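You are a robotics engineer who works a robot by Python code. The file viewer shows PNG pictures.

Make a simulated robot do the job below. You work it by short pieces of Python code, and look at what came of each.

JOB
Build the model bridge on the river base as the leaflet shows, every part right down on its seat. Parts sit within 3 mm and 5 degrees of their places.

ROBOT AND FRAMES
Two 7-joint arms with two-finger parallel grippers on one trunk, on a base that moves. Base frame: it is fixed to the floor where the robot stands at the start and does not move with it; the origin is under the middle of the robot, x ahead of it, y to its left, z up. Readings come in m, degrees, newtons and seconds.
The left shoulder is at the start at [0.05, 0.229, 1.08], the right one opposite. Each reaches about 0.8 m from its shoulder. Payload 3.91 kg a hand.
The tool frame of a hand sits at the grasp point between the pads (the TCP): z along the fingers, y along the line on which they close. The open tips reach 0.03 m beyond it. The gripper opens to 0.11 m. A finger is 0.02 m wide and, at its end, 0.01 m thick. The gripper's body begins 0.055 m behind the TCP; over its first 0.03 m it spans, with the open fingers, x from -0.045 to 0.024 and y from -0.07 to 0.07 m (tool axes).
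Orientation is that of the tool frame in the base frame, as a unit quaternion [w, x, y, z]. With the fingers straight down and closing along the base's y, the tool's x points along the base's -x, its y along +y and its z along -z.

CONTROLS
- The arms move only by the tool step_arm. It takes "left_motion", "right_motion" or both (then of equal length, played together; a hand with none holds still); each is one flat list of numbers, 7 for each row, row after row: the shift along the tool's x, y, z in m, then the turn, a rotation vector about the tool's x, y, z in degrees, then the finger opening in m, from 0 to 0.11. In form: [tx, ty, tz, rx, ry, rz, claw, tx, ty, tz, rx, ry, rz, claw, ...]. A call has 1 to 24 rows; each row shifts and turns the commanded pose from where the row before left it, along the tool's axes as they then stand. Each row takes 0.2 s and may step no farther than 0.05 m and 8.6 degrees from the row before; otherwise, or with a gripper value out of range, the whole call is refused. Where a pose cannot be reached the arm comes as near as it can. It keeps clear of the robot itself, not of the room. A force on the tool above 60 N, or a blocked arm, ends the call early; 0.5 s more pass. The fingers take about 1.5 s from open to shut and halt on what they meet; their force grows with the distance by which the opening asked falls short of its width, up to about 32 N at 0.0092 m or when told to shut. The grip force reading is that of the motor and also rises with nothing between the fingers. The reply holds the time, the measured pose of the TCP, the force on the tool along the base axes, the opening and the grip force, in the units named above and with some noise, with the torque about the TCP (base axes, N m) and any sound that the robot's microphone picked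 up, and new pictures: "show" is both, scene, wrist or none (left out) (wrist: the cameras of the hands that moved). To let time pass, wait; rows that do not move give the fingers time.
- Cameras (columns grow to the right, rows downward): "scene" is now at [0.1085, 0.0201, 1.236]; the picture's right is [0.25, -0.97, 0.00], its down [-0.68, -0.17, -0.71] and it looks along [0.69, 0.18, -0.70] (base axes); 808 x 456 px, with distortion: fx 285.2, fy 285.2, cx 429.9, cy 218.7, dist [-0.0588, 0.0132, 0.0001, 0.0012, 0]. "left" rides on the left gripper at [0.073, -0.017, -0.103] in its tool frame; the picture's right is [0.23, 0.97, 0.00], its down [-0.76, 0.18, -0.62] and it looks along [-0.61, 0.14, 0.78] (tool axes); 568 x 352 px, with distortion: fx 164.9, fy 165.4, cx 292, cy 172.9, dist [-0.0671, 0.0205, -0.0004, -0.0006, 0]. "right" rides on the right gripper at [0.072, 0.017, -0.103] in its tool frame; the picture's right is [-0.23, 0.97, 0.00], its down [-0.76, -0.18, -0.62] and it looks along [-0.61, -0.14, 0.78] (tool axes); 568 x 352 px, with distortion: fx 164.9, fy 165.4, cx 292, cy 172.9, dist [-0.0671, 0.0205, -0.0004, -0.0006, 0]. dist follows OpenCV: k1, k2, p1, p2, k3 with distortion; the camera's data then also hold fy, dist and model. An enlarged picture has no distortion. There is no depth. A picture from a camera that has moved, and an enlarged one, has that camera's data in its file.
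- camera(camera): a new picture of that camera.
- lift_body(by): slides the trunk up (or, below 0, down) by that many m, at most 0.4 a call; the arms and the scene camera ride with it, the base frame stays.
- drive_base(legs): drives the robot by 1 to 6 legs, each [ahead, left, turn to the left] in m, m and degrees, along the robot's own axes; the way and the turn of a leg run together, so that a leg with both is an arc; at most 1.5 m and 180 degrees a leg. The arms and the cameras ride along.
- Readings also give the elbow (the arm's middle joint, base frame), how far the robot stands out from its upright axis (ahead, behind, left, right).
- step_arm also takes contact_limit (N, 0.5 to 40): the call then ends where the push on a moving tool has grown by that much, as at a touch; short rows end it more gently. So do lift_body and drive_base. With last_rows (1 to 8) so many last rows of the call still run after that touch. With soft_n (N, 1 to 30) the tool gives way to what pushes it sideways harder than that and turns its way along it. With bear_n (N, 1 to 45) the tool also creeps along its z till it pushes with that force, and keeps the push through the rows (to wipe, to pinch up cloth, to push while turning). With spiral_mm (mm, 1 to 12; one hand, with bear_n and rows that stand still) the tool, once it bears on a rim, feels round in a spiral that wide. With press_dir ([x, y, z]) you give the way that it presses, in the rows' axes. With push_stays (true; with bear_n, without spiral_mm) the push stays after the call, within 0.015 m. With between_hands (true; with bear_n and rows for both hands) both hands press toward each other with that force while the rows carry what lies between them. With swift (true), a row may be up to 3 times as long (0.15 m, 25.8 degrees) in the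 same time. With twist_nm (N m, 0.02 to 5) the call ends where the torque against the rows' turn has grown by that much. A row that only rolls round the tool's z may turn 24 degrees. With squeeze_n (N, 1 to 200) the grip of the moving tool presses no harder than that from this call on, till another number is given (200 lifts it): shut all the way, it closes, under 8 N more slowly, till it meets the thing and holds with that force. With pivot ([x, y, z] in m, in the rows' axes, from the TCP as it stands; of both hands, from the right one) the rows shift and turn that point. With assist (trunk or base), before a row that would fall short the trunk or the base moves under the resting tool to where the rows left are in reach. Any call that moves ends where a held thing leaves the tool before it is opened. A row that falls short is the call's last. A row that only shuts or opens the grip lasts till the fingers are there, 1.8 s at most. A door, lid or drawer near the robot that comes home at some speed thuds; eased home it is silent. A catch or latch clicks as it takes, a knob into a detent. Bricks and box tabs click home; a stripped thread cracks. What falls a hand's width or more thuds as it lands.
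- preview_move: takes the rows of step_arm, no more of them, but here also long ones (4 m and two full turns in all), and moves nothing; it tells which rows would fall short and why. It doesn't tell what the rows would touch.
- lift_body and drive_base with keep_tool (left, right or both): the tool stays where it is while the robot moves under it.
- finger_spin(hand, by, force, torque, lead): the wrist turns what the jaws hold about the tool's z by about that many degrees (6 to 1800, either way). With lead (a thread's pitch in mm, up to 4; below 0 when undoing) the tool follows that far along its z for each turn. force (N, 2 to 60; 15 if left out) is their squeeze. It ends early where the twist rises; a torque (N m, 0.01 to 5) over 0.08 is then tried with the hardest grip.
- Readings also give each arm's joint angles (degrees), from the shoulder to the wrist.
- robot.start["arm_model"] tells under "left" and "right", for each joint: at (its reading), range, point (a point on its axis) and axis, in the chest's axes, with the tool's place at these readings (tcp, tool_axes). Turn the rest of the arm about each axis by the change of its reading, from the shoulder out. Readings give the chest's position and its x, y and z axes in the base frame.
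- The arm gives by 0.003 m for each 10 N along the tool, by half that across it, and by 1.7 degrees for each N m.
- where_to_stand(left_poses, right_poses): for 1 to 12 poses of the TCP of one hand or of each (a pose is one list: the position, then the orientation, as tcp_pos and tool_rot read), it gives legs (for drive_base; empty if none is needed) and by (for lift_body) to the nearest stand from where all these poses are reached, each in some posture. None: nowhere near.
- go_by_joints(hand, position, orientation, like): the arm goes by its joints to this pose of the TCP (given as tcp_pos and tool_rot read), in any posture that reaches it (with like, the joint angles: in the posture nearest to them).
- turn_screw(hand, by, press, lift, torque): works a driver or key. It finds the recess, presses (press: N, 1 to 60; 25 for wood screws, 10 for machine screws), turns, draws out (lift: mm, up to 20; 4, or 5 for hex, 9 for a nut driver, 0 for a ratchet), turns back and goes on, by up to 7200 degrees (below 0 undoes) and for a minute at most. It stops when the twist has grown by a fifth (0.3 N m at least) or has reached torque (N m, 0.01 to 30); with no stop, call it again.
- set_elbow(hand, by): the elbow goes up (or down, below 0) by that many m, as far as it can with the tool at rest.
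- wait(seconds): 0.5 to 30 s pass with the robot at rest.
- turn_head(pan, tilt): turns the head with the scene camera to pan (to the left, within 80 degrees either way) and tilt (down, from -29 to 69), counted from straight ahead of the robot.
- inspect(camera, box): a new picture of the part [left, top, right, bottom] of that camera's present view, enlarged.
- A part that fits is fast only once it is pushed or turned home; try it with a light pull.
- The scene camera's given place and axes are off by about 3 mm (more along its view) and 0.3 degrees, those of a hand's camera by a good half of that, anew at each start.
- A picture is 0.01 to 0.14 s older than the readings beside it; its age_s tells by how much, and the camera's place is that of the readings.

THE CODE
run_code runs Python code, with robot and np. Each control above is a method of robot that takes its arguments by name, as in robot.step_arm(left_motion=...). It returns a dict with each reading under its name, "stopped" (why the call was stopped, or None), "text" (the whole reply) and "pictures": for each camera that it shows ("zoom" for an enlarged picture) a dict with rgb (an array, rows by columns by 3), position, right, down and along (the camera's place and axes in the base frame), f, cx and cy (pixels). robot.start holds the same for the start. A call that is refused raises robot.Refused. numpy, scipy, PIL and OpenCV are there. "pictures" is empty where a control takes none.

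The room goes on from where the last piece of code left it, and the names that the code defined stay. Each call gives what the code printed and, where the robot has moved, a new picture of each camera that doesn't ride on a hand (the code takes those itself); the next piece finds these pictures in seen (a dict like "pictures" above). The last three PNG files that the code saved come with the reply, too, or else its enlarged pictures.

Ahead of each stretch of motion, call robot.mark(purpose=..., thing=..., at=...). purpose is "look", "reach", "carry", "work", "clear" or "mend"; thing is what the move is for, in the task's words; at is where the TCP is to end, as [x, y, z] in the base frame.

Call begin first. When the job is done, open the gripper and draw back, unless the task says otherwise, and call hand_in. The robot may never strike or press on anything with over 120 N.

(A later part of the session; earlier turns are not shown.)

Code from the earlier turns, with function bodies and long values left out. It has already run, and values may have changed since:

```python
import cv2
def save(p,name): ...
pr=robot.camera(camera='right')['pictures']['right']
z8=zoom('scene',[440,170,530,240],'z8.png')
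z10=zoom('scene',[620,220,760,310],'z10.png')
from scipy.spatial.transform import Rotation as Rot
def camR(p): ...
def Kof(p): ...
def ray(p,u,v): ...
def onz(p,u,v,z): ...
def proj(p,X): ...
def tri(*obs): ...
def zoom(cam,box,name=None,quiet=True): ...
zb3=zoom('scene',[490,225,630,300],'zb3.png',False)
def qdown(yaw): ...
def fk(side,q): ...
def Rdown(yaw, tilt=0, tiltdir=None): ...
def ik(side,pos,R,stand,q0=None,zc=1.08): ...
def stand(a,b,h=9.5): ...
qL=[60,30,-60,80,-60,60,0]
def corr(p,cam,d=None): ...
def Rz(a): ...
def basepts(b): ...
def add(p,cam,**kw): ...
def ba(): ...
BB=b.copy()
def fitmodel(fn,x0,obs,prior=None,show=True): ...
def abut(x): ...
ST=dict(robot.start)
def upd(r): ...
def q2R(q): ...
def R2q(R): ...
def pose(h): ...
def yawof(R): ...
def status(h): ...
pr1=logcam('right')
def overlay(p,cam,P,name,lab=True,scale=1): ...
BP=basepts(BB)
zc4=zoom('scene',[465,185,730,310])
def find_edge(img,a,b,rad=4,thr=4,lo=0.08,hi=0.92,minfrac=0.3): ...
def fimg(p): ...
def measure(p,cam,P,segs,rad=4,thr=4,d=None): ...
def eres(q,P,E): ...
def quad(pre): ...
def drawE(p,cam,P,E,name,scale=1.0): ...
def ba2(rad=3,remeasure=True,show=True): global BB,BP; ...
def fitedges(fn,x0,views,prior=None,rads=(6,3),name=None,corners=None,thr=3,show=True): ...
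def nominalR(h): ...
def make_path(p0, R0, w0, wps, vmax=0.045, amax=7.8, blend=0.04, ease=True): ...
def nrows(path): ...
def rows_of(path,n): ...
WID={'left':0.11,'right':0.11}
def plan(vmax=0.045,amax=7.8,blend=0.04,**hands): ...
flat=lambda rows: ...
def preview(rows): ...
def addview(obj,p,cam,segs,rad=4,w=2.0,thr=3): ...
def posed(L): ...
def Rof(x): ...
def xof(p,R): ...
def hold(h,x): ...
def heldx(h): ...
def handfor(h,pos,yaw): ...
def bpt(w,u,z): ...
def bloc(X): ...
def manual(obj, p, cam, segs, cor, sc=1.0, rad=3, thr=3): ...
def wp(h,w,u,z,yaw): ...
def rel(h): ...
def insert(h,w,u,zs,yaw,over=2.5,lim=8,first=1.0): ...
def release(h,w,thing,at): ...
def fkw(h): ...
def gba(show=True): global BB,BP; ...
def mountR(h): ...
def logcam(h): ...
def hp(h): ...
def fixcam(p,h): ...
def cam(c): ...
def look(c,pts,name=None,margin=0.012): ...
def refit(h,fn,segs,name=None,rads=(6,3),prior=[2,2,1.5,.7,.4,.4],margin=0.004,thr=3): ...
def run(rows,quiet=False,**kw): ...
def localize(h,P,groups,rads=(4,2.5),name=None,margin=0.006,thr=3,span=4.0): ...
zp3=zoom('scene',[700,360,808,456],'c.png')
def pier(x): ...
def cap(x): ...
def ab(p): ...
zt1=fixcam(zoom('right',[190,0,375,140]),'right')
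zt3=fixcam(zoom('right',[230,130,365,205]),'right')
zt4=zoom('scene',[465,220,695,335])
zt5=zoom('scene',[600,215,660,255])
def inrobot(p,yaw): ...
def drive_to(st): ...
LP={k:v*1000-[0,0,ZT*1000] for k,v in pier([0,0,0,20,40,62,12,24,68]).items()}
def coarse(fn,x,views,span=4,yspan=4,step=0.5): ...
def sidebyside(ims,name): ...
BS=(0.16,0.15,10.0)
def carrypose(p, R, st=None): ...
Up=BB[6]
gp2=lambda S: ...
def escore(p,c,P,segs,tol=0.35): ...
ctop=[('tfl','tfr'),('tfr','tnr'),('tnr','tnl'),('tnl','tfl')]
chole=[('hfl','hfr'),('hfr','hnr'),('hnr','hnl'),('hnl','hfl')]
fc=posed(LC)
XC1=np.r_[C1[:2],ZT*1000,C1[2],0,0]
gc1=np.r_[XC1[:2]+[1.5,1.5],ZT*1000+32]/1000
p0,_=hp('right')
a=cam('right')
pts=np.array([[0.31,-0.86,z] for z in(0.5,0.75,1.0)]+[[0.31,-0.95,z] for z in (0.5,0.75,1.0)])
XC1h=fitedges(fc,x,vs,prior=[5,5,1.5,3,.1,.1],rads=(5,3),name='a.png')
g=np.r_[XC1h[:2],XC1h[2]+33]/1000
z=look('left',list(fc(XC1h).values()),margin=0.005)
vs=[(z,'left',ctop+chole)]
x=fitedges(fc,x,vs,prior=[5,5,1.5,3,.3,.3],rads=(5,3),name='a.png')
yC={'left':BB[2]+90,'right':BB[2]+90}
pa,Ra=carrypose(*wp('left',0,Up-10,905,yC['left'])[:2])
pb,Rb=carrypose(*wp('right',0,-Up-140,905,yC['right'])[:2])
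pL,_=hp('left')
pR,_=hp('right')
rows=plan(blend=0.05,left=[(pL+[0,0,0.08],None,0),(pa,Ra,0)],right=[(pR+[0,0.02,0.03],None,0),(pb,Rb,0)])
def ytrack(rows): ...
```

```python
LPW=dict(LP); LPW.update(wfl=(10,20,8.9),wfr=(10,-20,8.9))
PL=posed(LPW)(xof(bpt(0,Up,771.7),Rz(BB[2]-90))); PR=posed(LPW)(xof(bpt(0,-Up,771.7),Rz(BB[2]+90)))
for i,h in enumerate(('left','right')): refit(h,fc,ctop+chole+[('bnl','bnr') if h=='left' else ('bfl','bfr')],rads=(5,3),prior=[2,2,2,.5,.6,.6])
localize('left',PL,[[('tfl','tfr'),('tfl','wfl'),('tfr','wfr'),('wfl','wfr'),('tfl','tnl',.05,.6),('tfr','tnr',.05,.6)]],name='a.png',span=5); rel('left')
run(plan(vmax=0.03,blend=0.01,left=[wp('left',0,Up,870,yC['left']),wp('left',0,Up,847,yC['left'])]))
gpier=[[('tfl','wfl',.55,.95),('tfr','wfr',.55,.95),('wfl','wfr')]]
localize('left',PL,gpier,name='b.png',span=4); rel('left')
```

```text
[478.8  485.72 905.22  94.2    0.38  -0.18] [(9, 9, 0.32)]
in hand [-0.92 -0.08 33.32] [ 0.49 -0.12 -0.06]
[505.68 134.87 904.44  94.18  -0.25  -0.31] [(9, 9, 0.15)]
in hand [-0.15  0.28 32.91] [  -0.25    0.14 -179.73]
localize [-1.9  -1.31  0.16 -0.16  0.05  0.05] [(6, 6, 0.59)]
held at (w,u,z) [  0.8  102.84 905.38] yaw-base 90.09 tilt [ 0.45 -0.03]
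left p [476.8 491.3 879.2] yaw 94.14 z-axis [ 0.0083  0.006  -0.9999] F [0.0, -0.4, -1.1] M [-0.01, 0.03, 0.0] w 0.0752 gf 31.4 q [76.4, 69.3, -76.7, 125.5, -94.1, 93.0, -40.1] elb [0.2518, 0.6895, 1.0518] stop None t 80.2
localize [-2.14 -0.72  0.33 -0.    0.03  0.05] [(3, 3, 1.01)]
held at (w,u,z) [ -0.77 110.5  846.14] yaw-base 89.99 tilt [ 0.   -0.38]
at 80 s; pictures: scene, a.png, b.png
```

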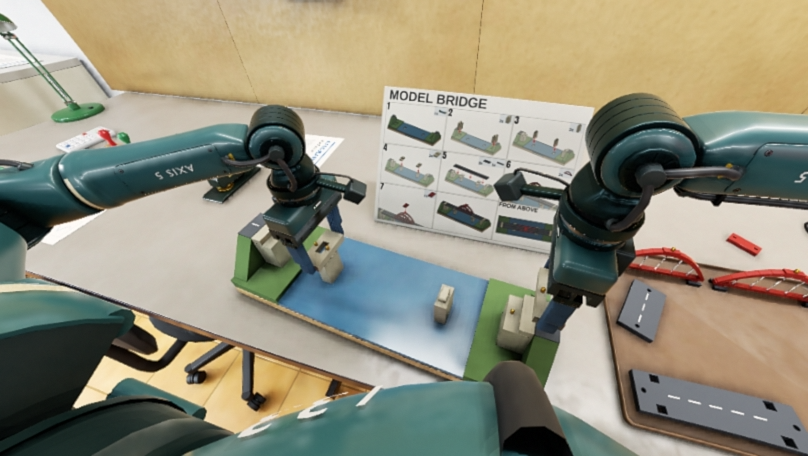

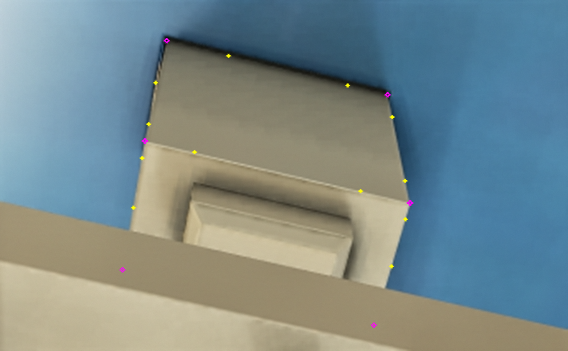

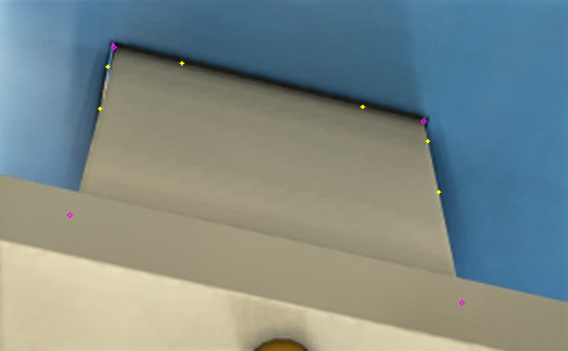

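```python
r=insert('left',0,Up,833.7,yC['left'],over=2.0,lim=6,first=2)
XCL=xof(bpt(0,Up,833.7),Rz(BB[2]+90))
zs=look('scene',list(fc(XCL).values()),margin=0.02); overlay(zs,'scene',{**fc(XCL),**PL},'b.png',False)
z=look('left',list(fc(heldx('left')).values()),'a.png',margin=0.005)
```

```text
left p [478.8 490.7 866.3] yaw 94.30 z-axis [ 0.0114 -0.0024 -0.9999] F [-1.0, 0.5, 3.2] M [0.04, 0.11, -0.03] w 0.0752 gf 31.6 q [74.7, 69.4, -77.4, 125.1, -95.8, 91.0, -40.5] elb [0.2483, 0.6889, 1.0499] stop None t 81.4
held at (w,u,z) [  2.95 109.87 833.26] yaw-base 90.05 tilt [-0.17  0.09]
at 81 s; pictures: scene, b.png, a.png
```

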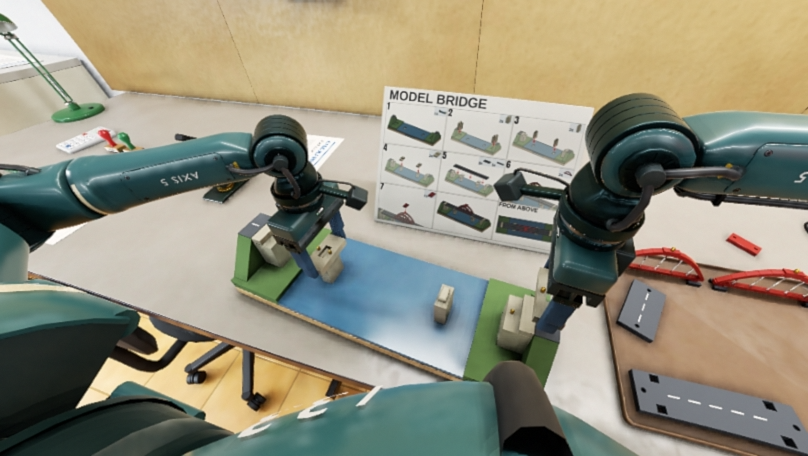

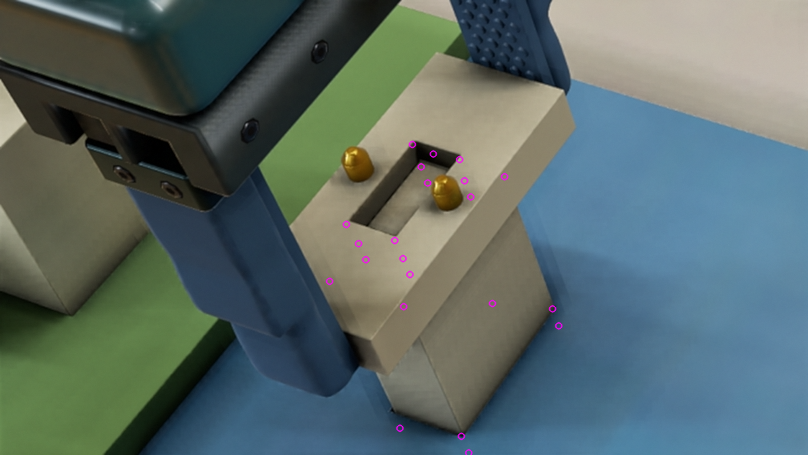

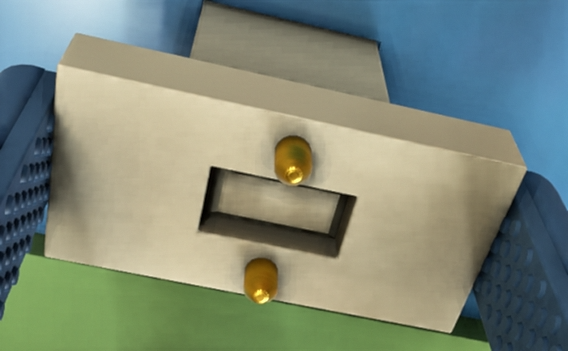

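```python
p0,R0=hp('left')
release('left',0.094,'left pier cap',p0+[0,0,0.09])
robot.mark(purpose='carry',thing='right pier cap',at=list(wp('right',0,-Up,833.7,yC['right'])[0]))
rows=plan(blend=0.03,left=[(p0+[0,0,0.05],None,None),(p0+[0,0.025,0.095],None,0.08)],right=[wp('right',0,-Up-20,895,yC['right']),wp('right',1.5,-Up+1.5,875,yC['right']),wp('right',1.5,-Up+1.5,850,yC['right'])]); preview(rows); ytrack(rows)
r=run(rows)
localize('right',PR,gpier,name='b.png',span=5); rel('right')
```

```text
preview 5 rows: every row is in reach
min distance of the hands 0.238
left p [477.9 516.5 959.1] yaw 94.29 z-axis [ 0.0101 -0.0039 -0.9999] F [-0.7, -0.2, 1.3] M [-0.03, -0.01, -0.01] w 0.0797 gf 0.0 q [84.0, 71.1, -68.9, 121.5, -83.7, 103.5, -44.7] elb [0.2427, 0.6942, 1.074] stop None t 83.7
right p [491.8 275.6 882.4] yaw -86.11 z-axis [-0.0001  0.0028 -1.    ] F [0.3, 0.9, -0.5] M [-0.02, 0.01, 0.02] w 0.0755 gf 32.2 q [97.0, 5.1, -97.7, 103.1, -84.8, 81.4, 13.1] elb [0.5591, -0.0129, 1.1161] stop None t 83.7
localize [-1.58 -2.36 -2.11  0.   -0.02  0.14] [(3, 3, 0.42)]
held at (w,u,z) [  -0.85 -109.54  848.38] yaw-base 90.17 tilt [-0.27 -0.05]
at 84 s; pictures: scene, b.png
```

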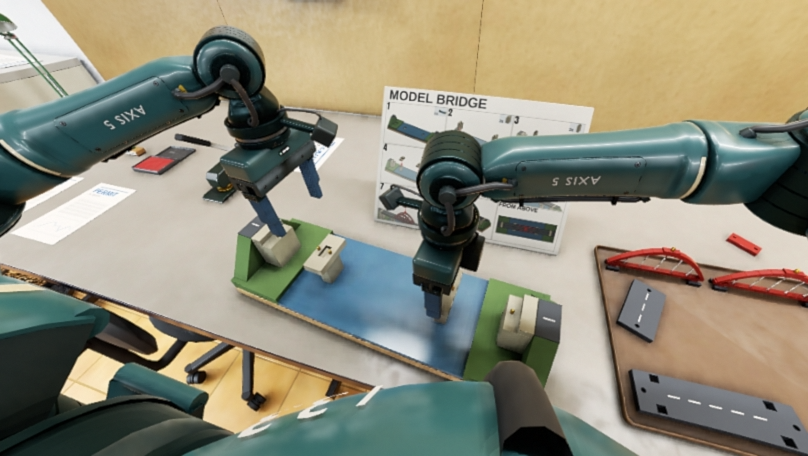

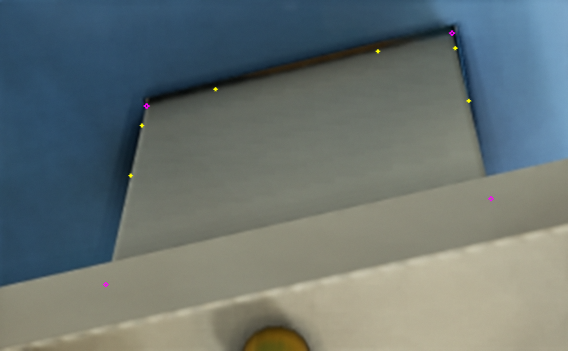

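```python
r=insert('right',0,-Up,833.7,yC['right'],over=3.5,lim=6,first=3)
XCR=xof(bpt(0,-Up,833.7),Rz(BB[2]+90))
z=look('right',list(fc(heldx('right')).values()),'a.png',margin=0.005)
zs=look('scene',list(fc(XCL).values()),margin=0.01); x=fitedges(fc,XCL,[(zs,'scene',ctop+chole)],prior=[1,1,3,2,1,1],rads=(8,4),name='b.png'); print(bloc(x[:3]/1000))
```

```text
STOPPED stopped in row 5 (right hand): the force on the tool changed by as much as was asked; the commanded pose now lies on the row's line, as far along as the tool got
right p [493.  274.9 867.9] yaw -86.11 z-axis [-0.0085 -0.0003 -1.    ] F [0.3, -0.4, 1.0] M [0.02, -0.03, -0.02] w 0.0755 gf 31.7 q [95.5, 5.0, -99.0, 102.6, -86.0, 80.4, 12.7] elb [0.5606, -0.0165, 1.1073] stop stopped in row 5 (right hand): the force on the tool changed by as much as was asked; the commanded pose now lies on the row's line, as far along as the tool got t 85.3
held at (w,u,z) [   1.77 -107.92  835.65] yaw-base 90.05 tilt [0.2  0.14]
[476.34 490.97 834.61  94.05  -0.19   0.13] [(8, 8, 0.2)]
[  0.7566 109.5101 834.6059]
at 85 s; pictures: scene, a.png, b.png
```

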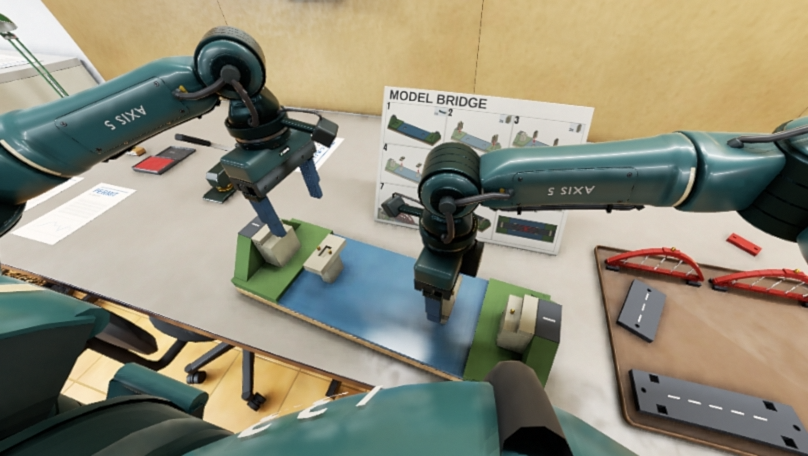

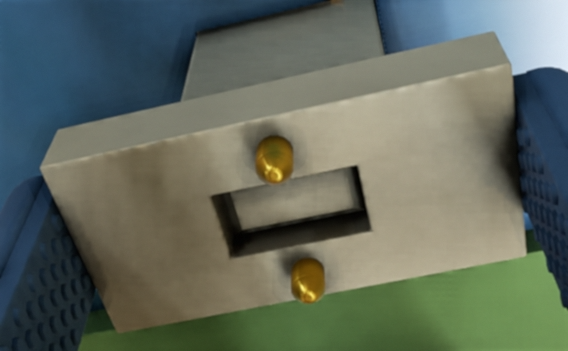

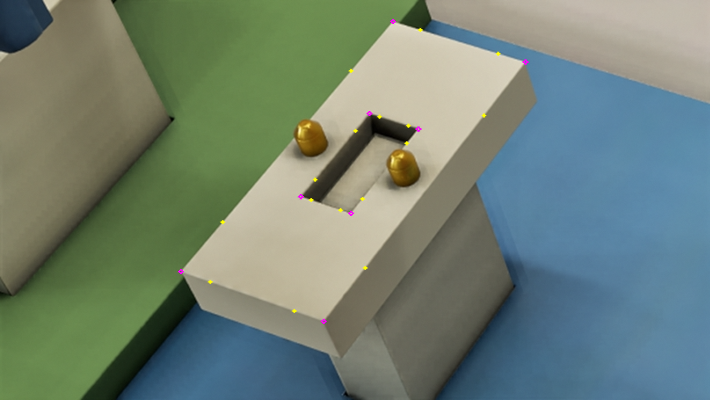

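```python
def deck(x):  # local x along the road
    cx,cy,yaw,L,W,H,z0=x; P={}
    for t,T in((1,'l'),(-1,'r')):
        for s,S in((1,'f'),(-1,'n')):
            P['b'+S+T]=(s*L/2,t*W/2,0);P['t'+S+T]=(s*L/2,t*W/2,H)
    return {k:(Rz(yaw)@np.array(v)+[cx,cy,z0])/1000 for k,v in P.items()}
D1=fitmodel(deck,[655,-57,-16,112,58,12.5,752],[(z8,'scene',dict(tfl=(592,150),tfr=(735,198),tnr=(646,379),tnl=(488,320),bnr=(637,401),bnl=(484,343))),(zc4,'scene',dict(tfl=(107,283),tfr=(180,328),tnl=(11,400)))])
D2=fitmodel(deck,[587,-357,17,112,58,12.5,752],[(z10,'scene',dict(tfl=(91,78),tfr=(211,73),tnr=(384,280),tnl=(246,285),bnl=(231,302),bnr=(367,297),bfl=(78,94))),(zp3,'scene',dict(tfr=(84,32),tnl=(80,435)))],prior=[30,30,30,10,10,3,1])
D3=fitmodel(deck,[521,-146,100,218,58,12.5,752],[(zb3,'scene',dict(tfr=(79,130),tnr=(666,165),tnl=(721,294),tfl=(94,252),bfl=(90,272),bnl=(707,313)))],prior=[30,30,30,10,10,3,0.3])
for n,(z,c) in enumerate([(zt1,'right'),(zt4,'scene')]): overlay(z,c,{**{'1'+k:v for k,v in deck(D1).items()},**{'2'+k:v for k,v in deck(D2).items()},**{'3'+k:v for k,v in deck(D3).items()}},'ab'[n]+'.png',False,1.4 if n==0 else 1)
sidebyside([np.asarray(zt3['rgb']),np.asarray(zt5['rgb'])],'c.png')
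```

```text
[655.7 -56.9 -15.9 113.2  57.4  11.2 753. ] rms 1.15
[ 587.9 -356.3   17.3  113.1   57.7   11.1  752.8] rms 0.82
[ 521.3 -145.3  100.1  217.9   57.1   12.2  752. ] rms 0.85
at 85 s; pictures: a.png, b.png, c.png
```

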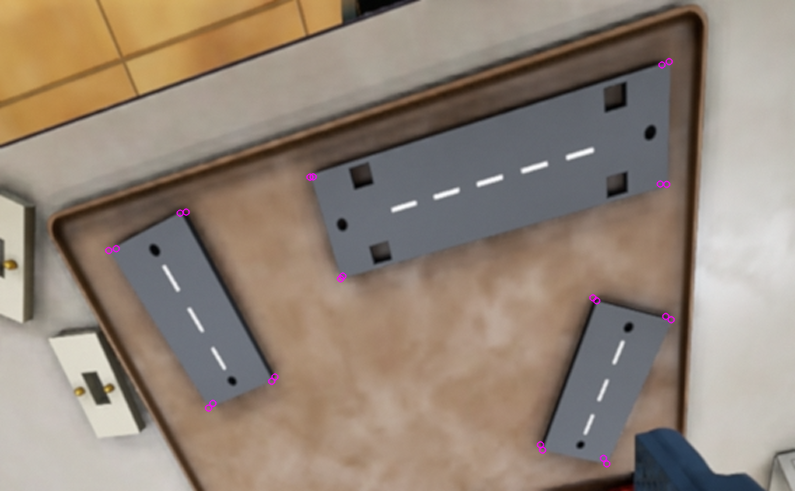

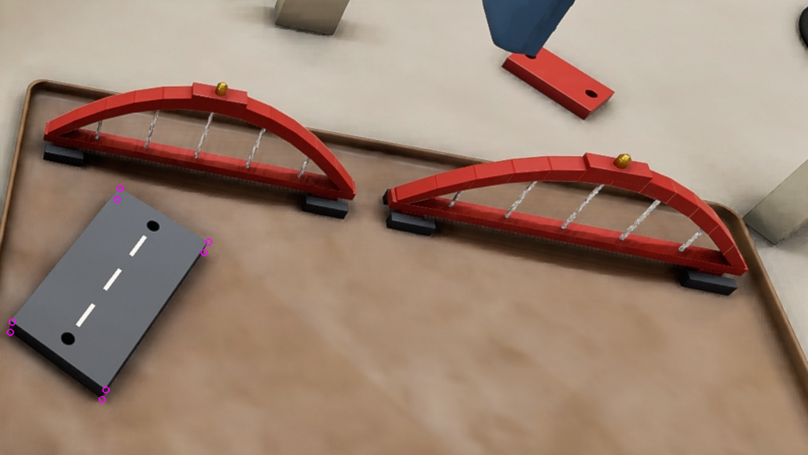

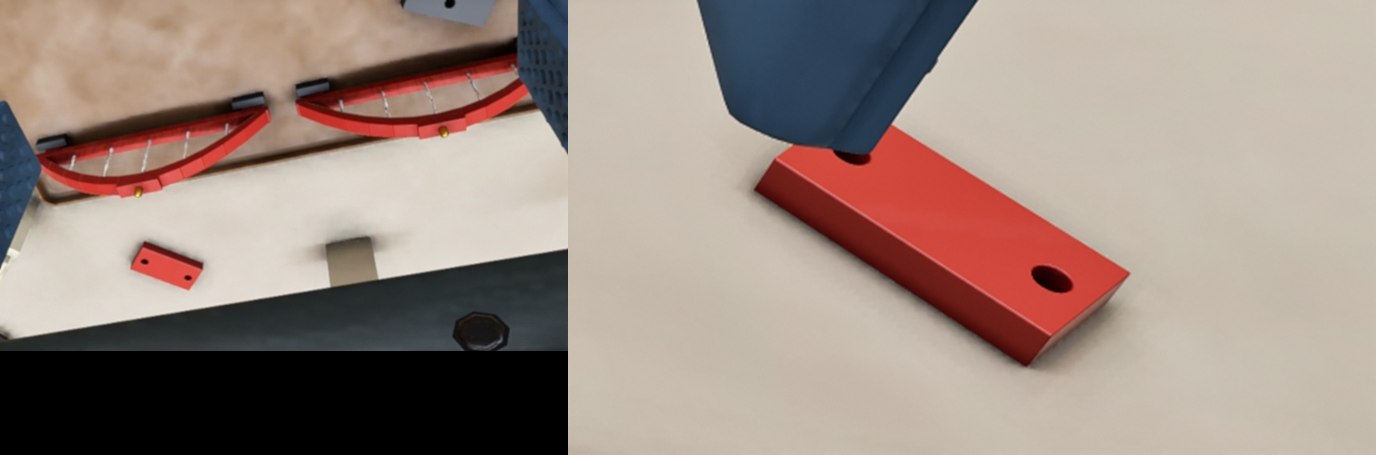

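```python
AR1=(0.752,-0.087,0.815); AR2=(0.787,-0.277,0.815)
tasks=[('left',[.6557,-.0569,.785],164),('left',bpt(0,168,880),94),('left',[.5213,-.1453,.785],100),('left',bpt(0,0,880),94),('left',AR1,100),('left',bpt(20,0,925),94),('right',[.588,-.356,.785],-163),('right',bpt(0,-168,880),-86),('right',bpt(0,-168,920),-86)]
for a,b,h in [(-0.17,-0.05,10),(-0.17,-0.07,10),(-0.17,-0.09,15),(-0.17,-0.11,20),(-0.17,-0.03,5),(-0.17,-0.01,0)]:
    st=stand(a,b,h); out=[]
    for side,p,yaw in tasks:
        q,e,_=ik(side,p,Rdown(yaw),st,qL); out.append('%s J2=%d J4=%d e=%.0f'%(side[0],q[1],q[3],e))
    print(np.round(st,3),' | '.join(out))
```

```text
[ 0.235 -0.012 10.   ] l J2=-7 J4=75 e=0 | l J2=98 J4=106 e=0 | l J2=-20 J4=86 e=0 | l J2=87 J4=131 e=0 | l J2=-21 J4=40 e=11 | l J2=83 J4=127 e=0 | r J2=95 J4=126 e=0 | r J2=-17 J4=86 e=0 | r J2=-17 J4=85 e=0
[ 0.238 -0.031 10.   ] l J2=-3 J4=79 e=0 | l J2=99 J4=103 e=0 | l J2=-16 J4=91 e=0 | l J2=90 J4=130 e=0 | l J2=-20 J4=40 e=0 | l J2=86 J4=126 e=0 | r J2=93 J4=129 e=0 | r J2=-21 J4=80 e=0 | r J2=-21 J4=80 e=0
[ 0.242 -0.051 15.   ] l J2=-5 J4=78 e=0 | l J2=88 J4=96 e=0 | l J2=-17 J4=92 e=0 | l J2=83 J4=124 e=0 | l J2=-21 J4=42 e=7 | l J2=78 J4=120 e=0 | r J2=99 J4=133 e=0 | r J2=-19 J4=79 e=0 | r J2=-19 J4=79 e=0
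[ 0.245 -0.071 20.   ] l J2=-8 J4=76 e=0 | l J2=79 J4=88 e=0 | l J2=-18 J4=94 e=0 | l J2=76 J4=118 e=0 | l J2=-21 J4=46 e=18 | l J2=71 J4=114 e=0 | r J2=105 J4=138 e=0 | r J2=-17 J4=78 e=0 | r J2=-17 J4=78 e=0
[0.232 0.008 5.   ] l J2=-4 J4=76 e=0 | l J2=108 J4=112 e=0 | l J2=-18 J4=85 e=0 | l J2=94 J4=137 e=0 | l J2=-21 J4=35 e=1 | l J2=90 J4=132 e=0 | r J2=88 J4=121 e=0 | r J2=-18 J4=87 e=0 | r J2=-18 J4=86 e=0
[0.229 0.028 0.   ] l J2=-1 J4=77 e=0 | l J2=116 J4=118 e=0 | l J2=-17 J4=84 e=0 | l J2=101 J4=141 e=0 | l J2=-17 J4=38 e=0 | l J2=97 J4=137 e=0 | r J2=81 J4=115 e=0 | r J2=-20 J4=87 e=0 | r J2=-19 J4=87 e=0
at 85 s; pictures: none, as the robot has not moved
```

```python
def longrows(h,wps):
    p,R=hp(h); out=[]
    for q,Rq in wps:
        out.append(list(R.T@(q-p))+list(Rot.from_matrix(R.T@Rq).as_rotvec(degrees=True))+[WID[h]]); p,R=q,Rq
    return flat(out)
def test(st,side,p,yaw):
    q,Rq=carrypose(np.array(p),Rdown(yaw),st); other='left' if side=='right' else 'right'; s=1 if other=='left' else -1
    po,Ro=inrobot([0.36,0.36*s,0.95],90*s)
    kw={side+'_motion':longrows(side,[(hp(side)[0]+[0,0,0.06],hp(side)[1]),(hp(side)[0]+[0,0,0.061],hp(side)[1]),(q+[0,0,0.06],Rq),(q,Rq)]),other+'_motion':longrows(other,[(hp(other)[0]+[0,0,0.06],hp(other)[1]),(po,Ro),(po,Ro),(po,Ro)])}
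    return robot.preview_move(**kw)['text']
for st in[(0.233,0.0,4),(0.233,0.015,2)]:
    print(st)
    for side,p,yaw in [tasks[2],tasks[4],tasks[7],tasks[3]]: print('  ',side,np.round(p,2),test(st,side,p,yaw)[:330])
```

```text
(0.233, 0.0, 4)
   left [ 0.52 -0.15  0.78] every row is in reach
   left [ 0.75 -0.09  0.82] every row is in reach
   right [0.5  0.21 0.88] every row is in reach
   left [0.48 0.38 0.88] every row is in reach
(0.233, 0.015, 2)
   left [ 0.52 -0.15  0.78] every row is in reach
   left [ 0.75 -0.09  0.82] every row is in reach
   right [0.5  0.21 0.88] every row is in reach
   left [0.48 0.38 0.88] every row is in reach
at 85 s; pictures: scene
```

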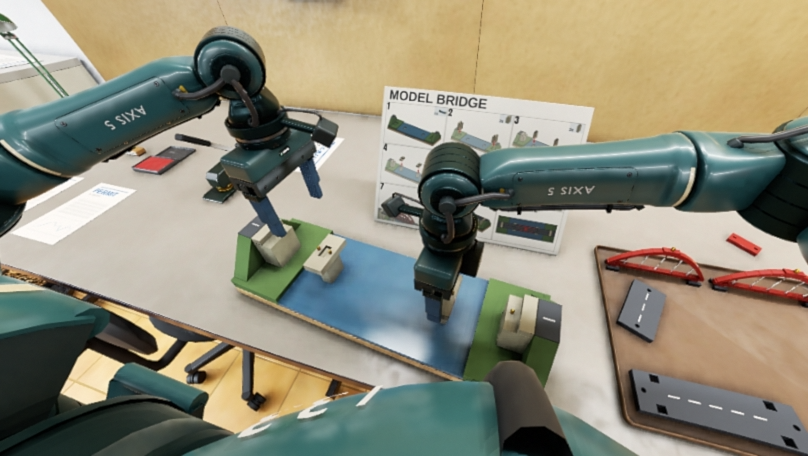

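```python
M2=(0.233,0.003,4.0)
p0,R0=hp('right')
release('right',0.094,'right pier cap',p0+[0,0,0.08])
gd2=np.array([D2[0]/1000,D2[1]/1000,0.785])
pb,Rb=carrypose(gd2+[0,0,0.13],Rdown(D2[2]-180),M2)
rows=plan(blend=0.04,right=[(p0+[0,0,0.075],None,None),(p0+[0.01,-0.17,0.075],Rdown(-112),0.085),(pb,Rb,0.076)]); preview(rows)
robot.mark(purpose='reach',thing='short decks',at=list(gd2))
r=run(rows)
zs=look('scene',list(fc(XCR).values()),margin=0.01); x=fitedges(fc,XCR,[(zs,'scene',ctop+chole)],prior=[1,1,3,2,1,1],rads=(8,4),name='b.png'); print(bloc(x[:3]/1000))
zpinR=look('scene',[bpt(0,-214,847),bpt(0,-98,847),bpt(35,-98,847),bpt(-35,-98,847),bpt(0,-245,860)],margin=0.01)
r=drive_to(M2)
```

```text
preview 13 rows: every row is in reach
right p [ 557.3 -167.8  915.4] yaw -157.16 z-axis [-0.0024  0.0016 -1.    ] F [0.9, -0.6, 0.3] M [0.01, -0.01, -0.02] w 0.0764 gf 0.1 q [102.1, 89.7, -96.6, 123.8, -86.6, 94.7, 21.2] elb [0.328, -0.361, 1.0804] stop None t 89.3
[491.48 271.29 834.12  94.19  -0.13   0.02] [(8, 8, 0.11)]
[  -0.0859 -110.6876  834.1151]
drive None [0.2309, 0.0105, 4.5] aim [0.233 0.003 4.   ]
at 91 s; pictures: scene, b.png
```

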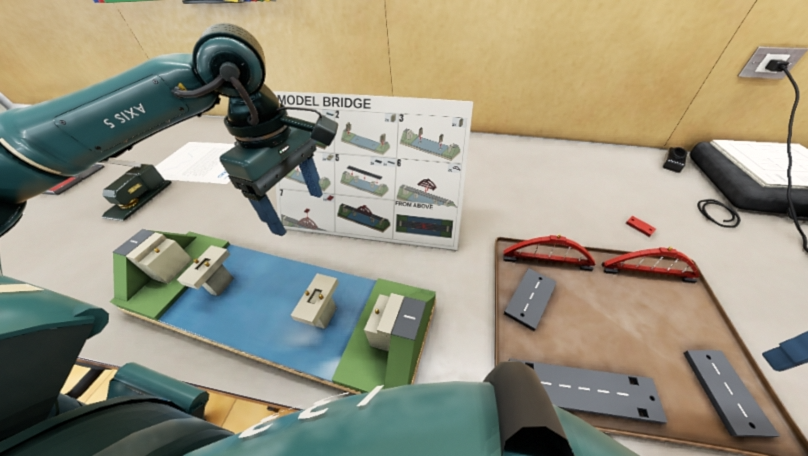

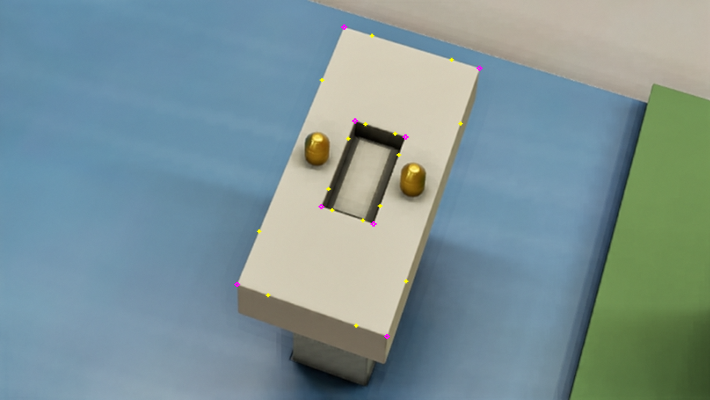

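```python
def deckL(L,W=58,H=12.2):
    P={}
    for t,T in((1,'l'),(-1,'r')):
        for s,S in((1,'f'),(-1,'n')):
            P['b'+S+T]=(s*L/2,t*W/2,0);P['t'+S+T]=(s*L/2,t*W/2,H)
    return P
dtop=[('tfl','tfr'),('tfr','tnr'),('tnr','tnl'),('tnl','tfl')]
zd1=look('scene',list(deck(D1).values()),margin=0.008); zd2=look('scene',list(deck(D2).values()),margin=0.008)
D1=fitedges(deck,np.r_[D1[:3],113.5,58,12.2,752.3],[(zd1,'scene',dtop+[('bnl','bnr')]),(z8,'scene',dtop+[('bnl','bnr')])],prior=[5,5,3,2,2,1,1],rads=(6,3),name='a.png')
D2=fitedges(deck,np.r_[D2[:3],113.5,58,12.2,752.3],[(zd2,'scene',dtop+[('bnl','bfl')]),(z10,'scene',dtop+[('bnl','bfl')])],prior=[5,5,3,2,2,1,1],rads=(6,3),name='b.png')
XD={'left':np.r_[D1[:2]+[1.5,1],752.4,D1[2],0,0],'right':np.r_[D2[:2]+[1.5,1.5],752.4,D2[2],0,0]}
gd={h:np.r_[XD[h][:2],785]/1000 for h in XD}
rows=plan(blend=0.04,left=[(gd['left']+[-0.02,0.08,0.14],Rdown(155),0.076),(gd['left']+[0,0,0.075],Rdown(D1[2]+180),None),(gd['left']+[0,0,0.03],None,None)],right=[(gd['right']+[0,0,0.08],Rdown(D2[2]-180),0.076),(gd['right']+[0,0,0.03],None,None)]); preview(rows); ytrack(rows)
```

```text
[655.54 -56.39 -15.96 112.91  57.74  14.17 750.68] [(5, 5, 0.13), (5, 5, 0.17)]
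[ 587.32 -355.41   17.58  112.76   57.89   13.06  752.27] [(5, 5, 0.19), (5, 5, 0.29)]
preview 13 rows: every row is in reach
min distance of the hands 0.306
at 91 s; pictures: scene, a.png, b.png
```

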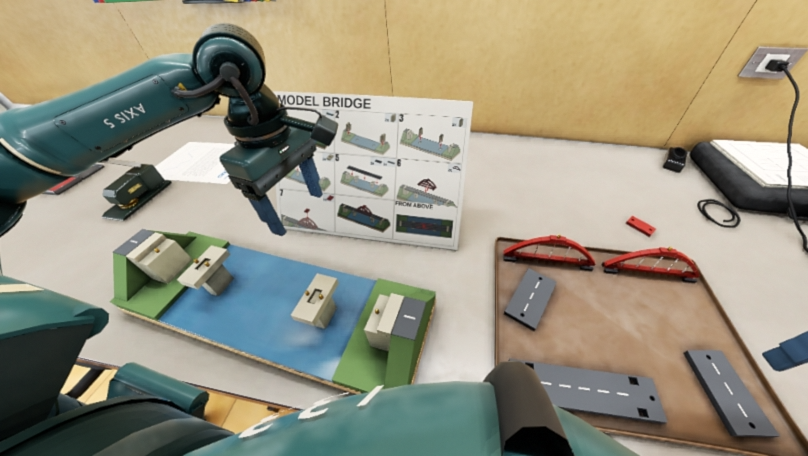

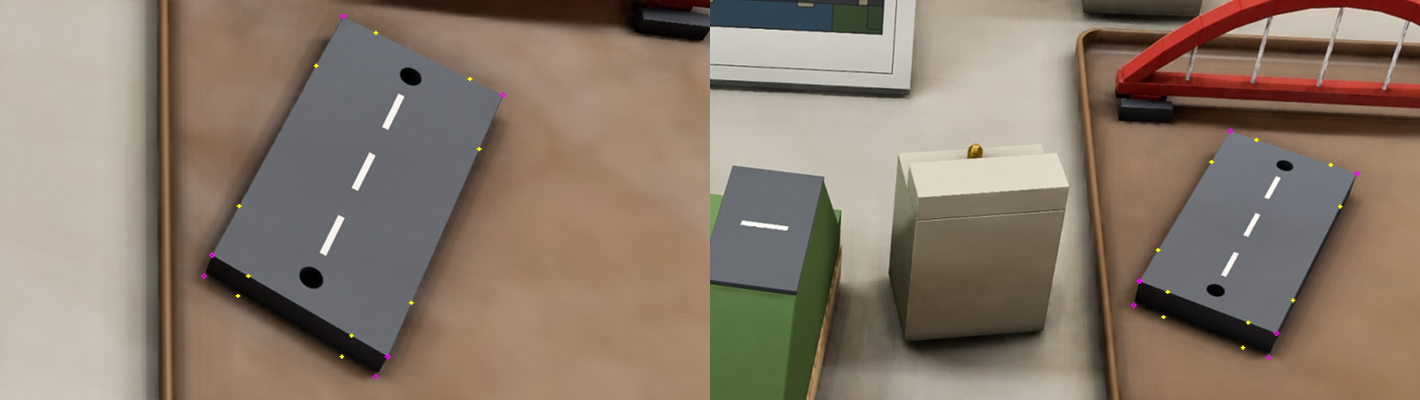

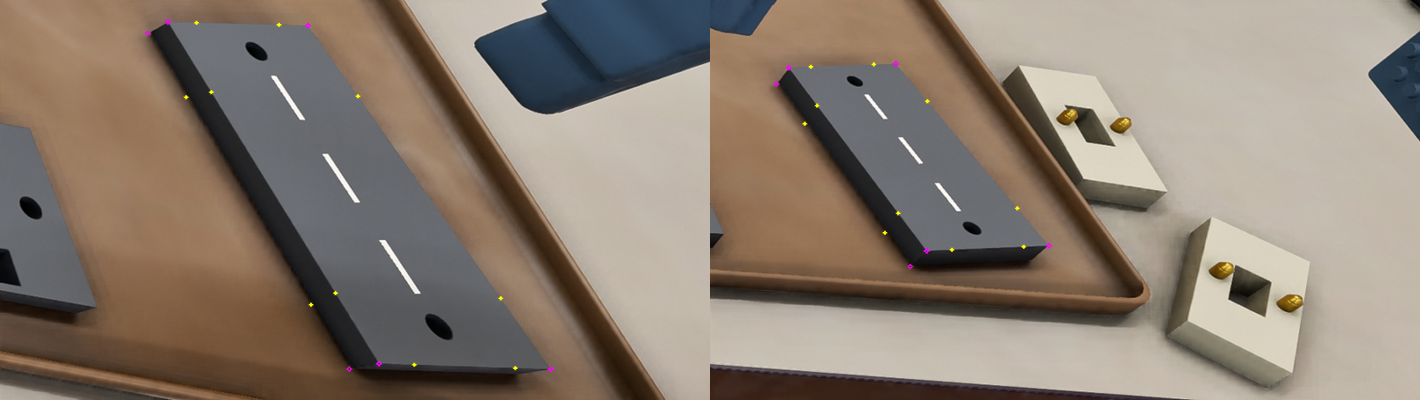

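```python
r=run(rows)
fsd=posed(deckL(113,57.9,12.2))
XDh={}
for i,h in enumerate(('left','right')):
    x0=XD[h].copy(); x0[2]=752.8
    z=look(h,list(fsd(x0).values()),margin=0.02); vs=[(z,h,dtop)]
    x=coarse(fsd,x0,vs,4,0,0.5); XDh[h]=fitedges(fsd,x,vs,prior=[5,5,1.5,3,.1,.1],rads=(4,3),name='ab'[i]+'.png')
```

```text
left p [657.2 -56.8 814.8] yaw 164.26 z-axis [-0.0003 -0.002  -1.    ] F [1.0, -0.1, -0.6] M [0.02, 0.02, 0.04] w 0.0767 gf 0.0 q [79.1, -1.4, -89.7, 79.3, -100.7, 88.4, 60.9] elb [0.5686, 0.229, 1.0152] stop None t 94.5
right p [ 589.5 -354.6  813.1] yaw -162.64 z-axis [-0.0023  0.0017 -1.    ] F [-0.5, -0.2, 0.3] M [0.01, 0.0, 0.0] w 0.0764 gf 0.0 q [89.9, 87.7, -104.3, 122.2, -97.6, 78.0, 22.2] elb [0.3528, -0.5268, 1.0724] stop None t 94.5
[657.81 -54.95 751.27 -15.97   0.     0.01] [(4, 4, 0.15)]
[ 589.79 -354.    752.81   17.43   -0.      0.01] [(4, 4, 0.11)]
at 94 s; pictures: scene, a.png, b.png
```

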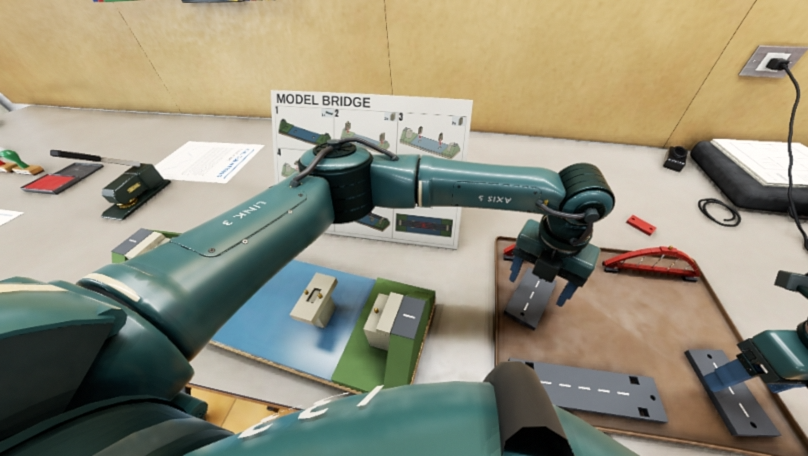

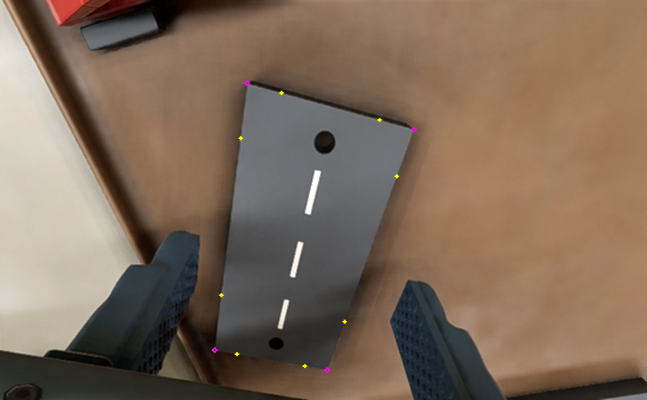

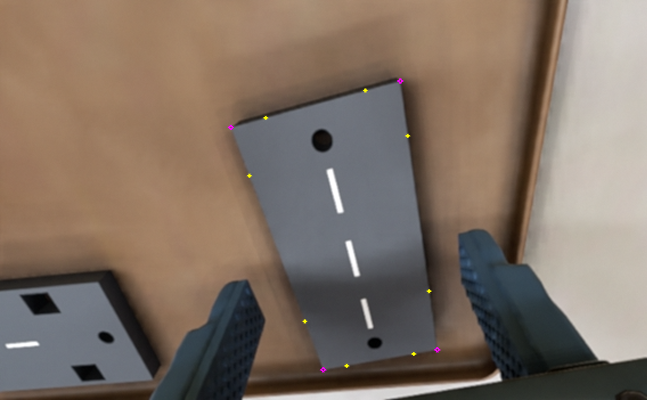

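```python
rows=plan(vmax=0.02,**{h:[(np.r_[XDh[h][:2],XDh[h][2]+33]/1000,Rdown(XDh[h][3]+180),0.076)] for h in XDh})
for h in rows: rows[h].append([0,0,0,0,0,0,0.0])
r=run(rows)
for i,h in enumerate(('left','right')):
    z=look(h,list(fsd(XDh[h]).values()),margin=0.005); vs=[(z,h,dtop)]
    x=coarse(fsd,XDh[h],vs,2,0,0.5); x=fitedges(fsd,x,vs,prior=[5,5,1.5,3,.3,.3],rads=(4,3),name='ab'[i]+'.png'); hold(h,x)
    # the holes
    q=corr(z,h); g=cv2.cvtColor(np.asarray(z['rgb']),cv2.COLOR_RGB2GRAY).astype(float)
    for s in(1,-1):
        X=(Rof(x)@[s*45.5,0,12.2]+x[:3])/1000; u,v=proj(q,X)[0]; R_=int(7/1000*z['f']/np.linalg.norm(X-q['position'])*1.2)
        w=g[int(v)-R_:int(v)+R_,int(u)-R_:int(u)+R_]; m=w<(w.min()+np.median(w))/2; yy,xx=np.nonzero(m)
        Y=onz(q,xx.mean()+int(u)-R_,yy.mean()+int(v)-R_,X[2]); print('hole',(Rof(x).T@(Y*1000-x[:3])).round(2))
```

```text
left p [658.4 -53.2 783.6] yaw 163.67 z-axis [ 0.0059 -0.0009 -1.    ] F [-0.8, -0.2, 0.3] M [-0.03, 0.05, 0.01] w 0.0568 gf 32.0 q [76.6, -1.3, -92.1, 78.3, -103.2, 85.5, 59.9] elb [0.5667, 0.23, 0.9995] stop None t 96.5
right p [ 590.4 -352.5  785.2] yaw -162.39 z-axis [-0.002  -0.0003 -1.    ] F [-0.8, -1.0, 0.7] M [0.02, -0.01, -0.04] w 0.057 gf 32.1 q [86.2, 85.8, -106.1, 120.9, -100.9, 73.3, 23.2] elb [0.3601, -0.5227, 1.0657] stop None t 96.5
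[658.16 -53.46 751.13 -16.3    0.01   0.1 ] [(3, 4, 0.14)]
in hand [ 0.13 -0.28 32.91] [ -0.09   0.37 179.97]
hole [45.58 -0.03 12.2 ]
hole [-45.82   0.01  12.2 ]
[ 589.77 -353.16  752.31   17.43    0.1    -0.74] [(4, 4, 0.31)]
in hand [-0.19 -0.08 33.8 ] [  0.17  -0.85 179.71]
hole [45.49  0.   12.2 ]
hole [-48.46  -0.44  12.24]
at 97 s; pictures: scene, a.png, b.png
```

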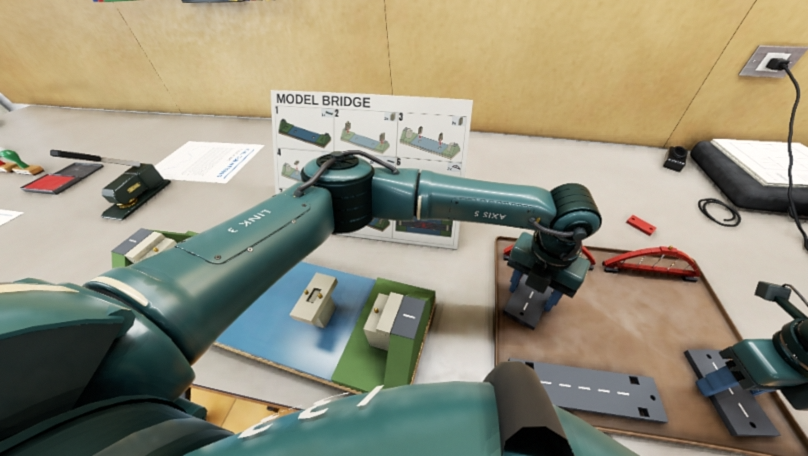

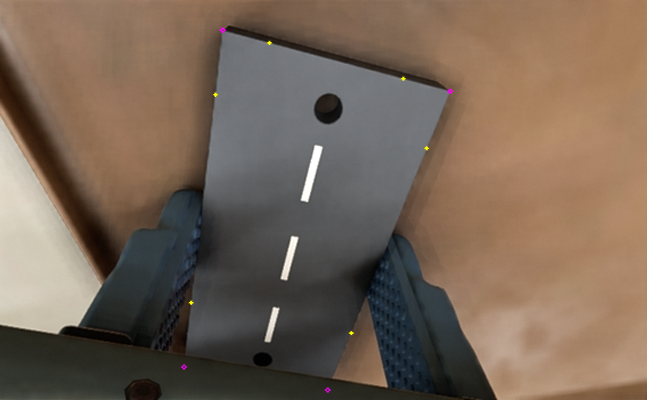

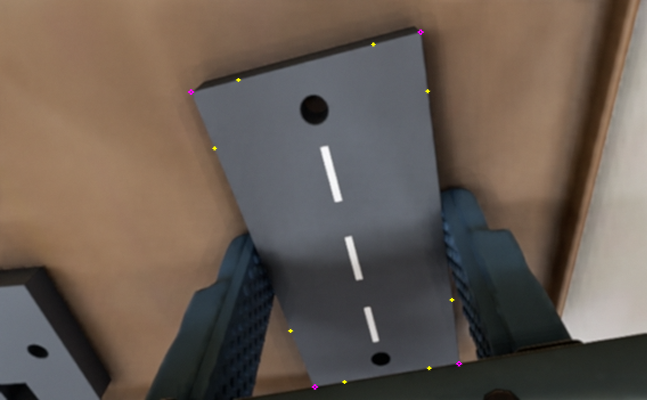

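```python
d3=[('tfl','tfr'),('tfr','tnr',.05,.85),('tfl','tnl',.05,.85)]
z=look('right',list(fsd(XDh['right']).values()),margin=0.005)
x=fitedges(fsd,XDh['right'],[(z,'right',d3)],prior=[5,5,1.5,3,.3,.3],rads=(8,3)); hold('right',x)
Ud=168.0
yD={'left':BB[2]-90,'right':BB[2]+90}
pL,_=hp('left'); pR,_=hp('right')
rows=plan(blend=0.05,left=[(pL+[0,0,0.135],None,0),(np.array([0.53,0.25,0.93]),Rdown(115),0),wp('left',2,Ud,890,yD['left']),wp('left',2,Ud,866,yD['left'])],
   right=[(pR+[0,0,0.125],None,0),(np.array([0.55,-0.08,0.925]),Rdown(-110),0),wp('right',2,-Ud+2,890,yD['right']),wp('right',2,-Ud+2,866,yD['right'])]); preview(rows)
assert ytrack(rows)>0.27
robot.mark(purpose='carry',thing='short decks',at=list(wp('left',0,Ud,847.3,yD['left'])[0]))
r=run(rows)
def capw(u,yaw): return fc(xof(bpt(0,u,833.8),Rz(yaw)))
CL=capw(Up,BB[2]-90); CR=capw(-Up,BB[2]+90)
im=[]
for h,C in(('left',CL),('right',CR)):
    z=look(h,list(C.values())+list(fsd(heldx(h)).values()),margin=0.005); overlay(z,h,{**C,**{'d'+k:v for k,v in fsd(heldx(h)).items() if k[0]=='t'}},'ab'[h=='right']+'.png',False,1.3)
```

```text
[ 589.61 -353.28  752.98   17.49    0.01   -0.  ] [(3, 3, 0.06)]
in hand [-0.39 -0.02 33.14] [  0.08  -0.11 179.77]
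preview 19 rows: every row is in reach
min distance of the hands 0.303
left p [471.4 550.  900.5] yaw 94.21 z-axis [-0.0041 -0.0044 -1.    ] F [0.1, 0.0, -0.4] M [-0.02, 0.01, 0.03] w 0.0568 gf 31.8 q [77.6, 106.9, -78.5, 111.1, -86.4, 88.5, -85.3] elb [0.1741, 0.5337, 1.0986] stop None t 100.8
right p [497.  216.8 897.6] yaw -85.87 z-axis [ 0.0085  0.0003 -1.    ] F [0.4, 0.1, -1.1] M [0.0, -0.01, 0.02] w 0.057 gf 32.0 q [97.3, -20.4, -93.4, 84.0, -83.0, 85.0, 14.0] elb [0.57, -0.0746, 1.1111] stop None t 100.8
at 101 s; pictures: scene, a.png, b.png
```

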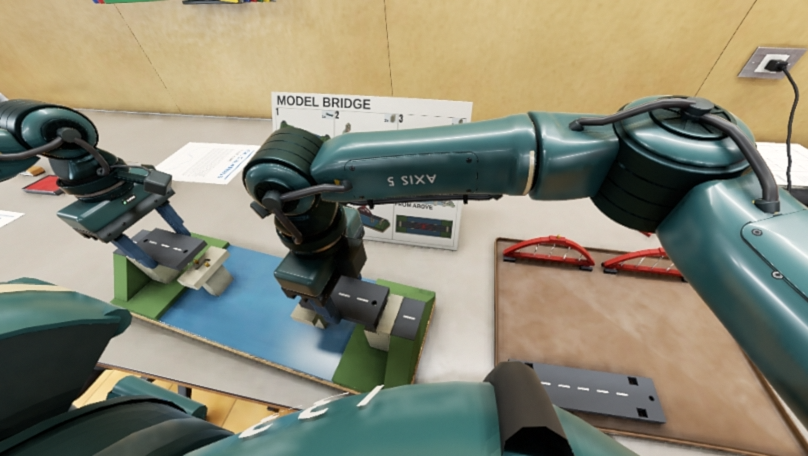

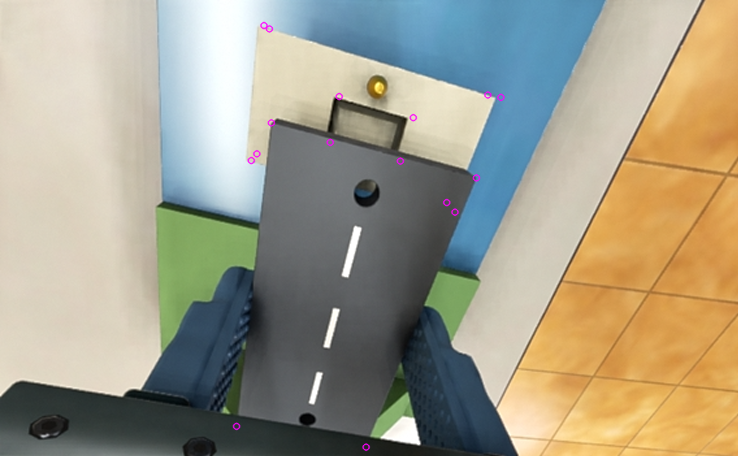

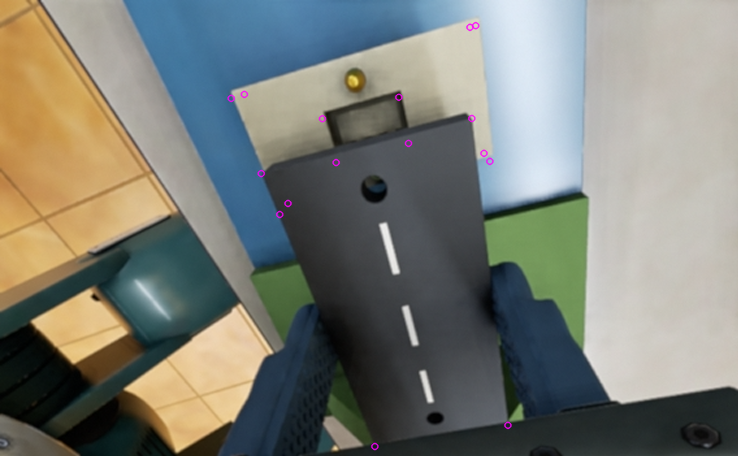

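```python
gcap=[('tfl','tfr'),('tfl','tnl',.05,.6),('tfr','tnr',.05,.6),('hfl','hfr')]
def gbank(S): return [('b'+S+'ni','b'+S+'fi',.02,.16),('b'+S+'ni','b'+S+'fi',.84,.98),('b'+S+'ni','b'+S+'no',.03,.4),('b'+S+'fi','b'+S+'fo',.03,.4)]
for i,(h,C,S) in enumerate((('left',CL,'L'),('right',CR,'R'))):
    refit(h,fsd,d3,rads=(4,3),prior=[2,2,1.5,.5,.5,.5])
    localize(h,{**BP,**C},[gcap,gbank(S)],name='ab'[i]+'.png',span=4); rel(h)
```

```text
[471.54 549.3  867.76 -85.67  -0.35  -0.02] [(3, 3, 0.11)]
in hand [ 0.18 -0.22 32.72] [  -0.13    0.31 -179.91]
localize [-1.6  -0.69 -0.1   0.11 -0.12 -0.1 ] [(4, 4, 0.41), (3, 4, 0.55)]
held at (w,u,z) [ -1.38 167.52 867.66] yaw-base -89.94 tilt [-0.22  0.08]
[497.03 216.06 865.43  93.97  -0.42  -0.03] [(3, 3, 0.04)]
in hand [-0.38  0.11 33.04] [  0.07  -0.07 179.83]
localize [-1.14 -1.42 -0.33 -0.32  0.01 -0.16] [(4, 4, 0.39), (3, 4, 0.26)]
held at (w,u,z) [   0.18 -167.7   865.09] yaw-base 89.65 tilt [-0.39  0.29]
at 101 s; pictures: a.png, b.png
```

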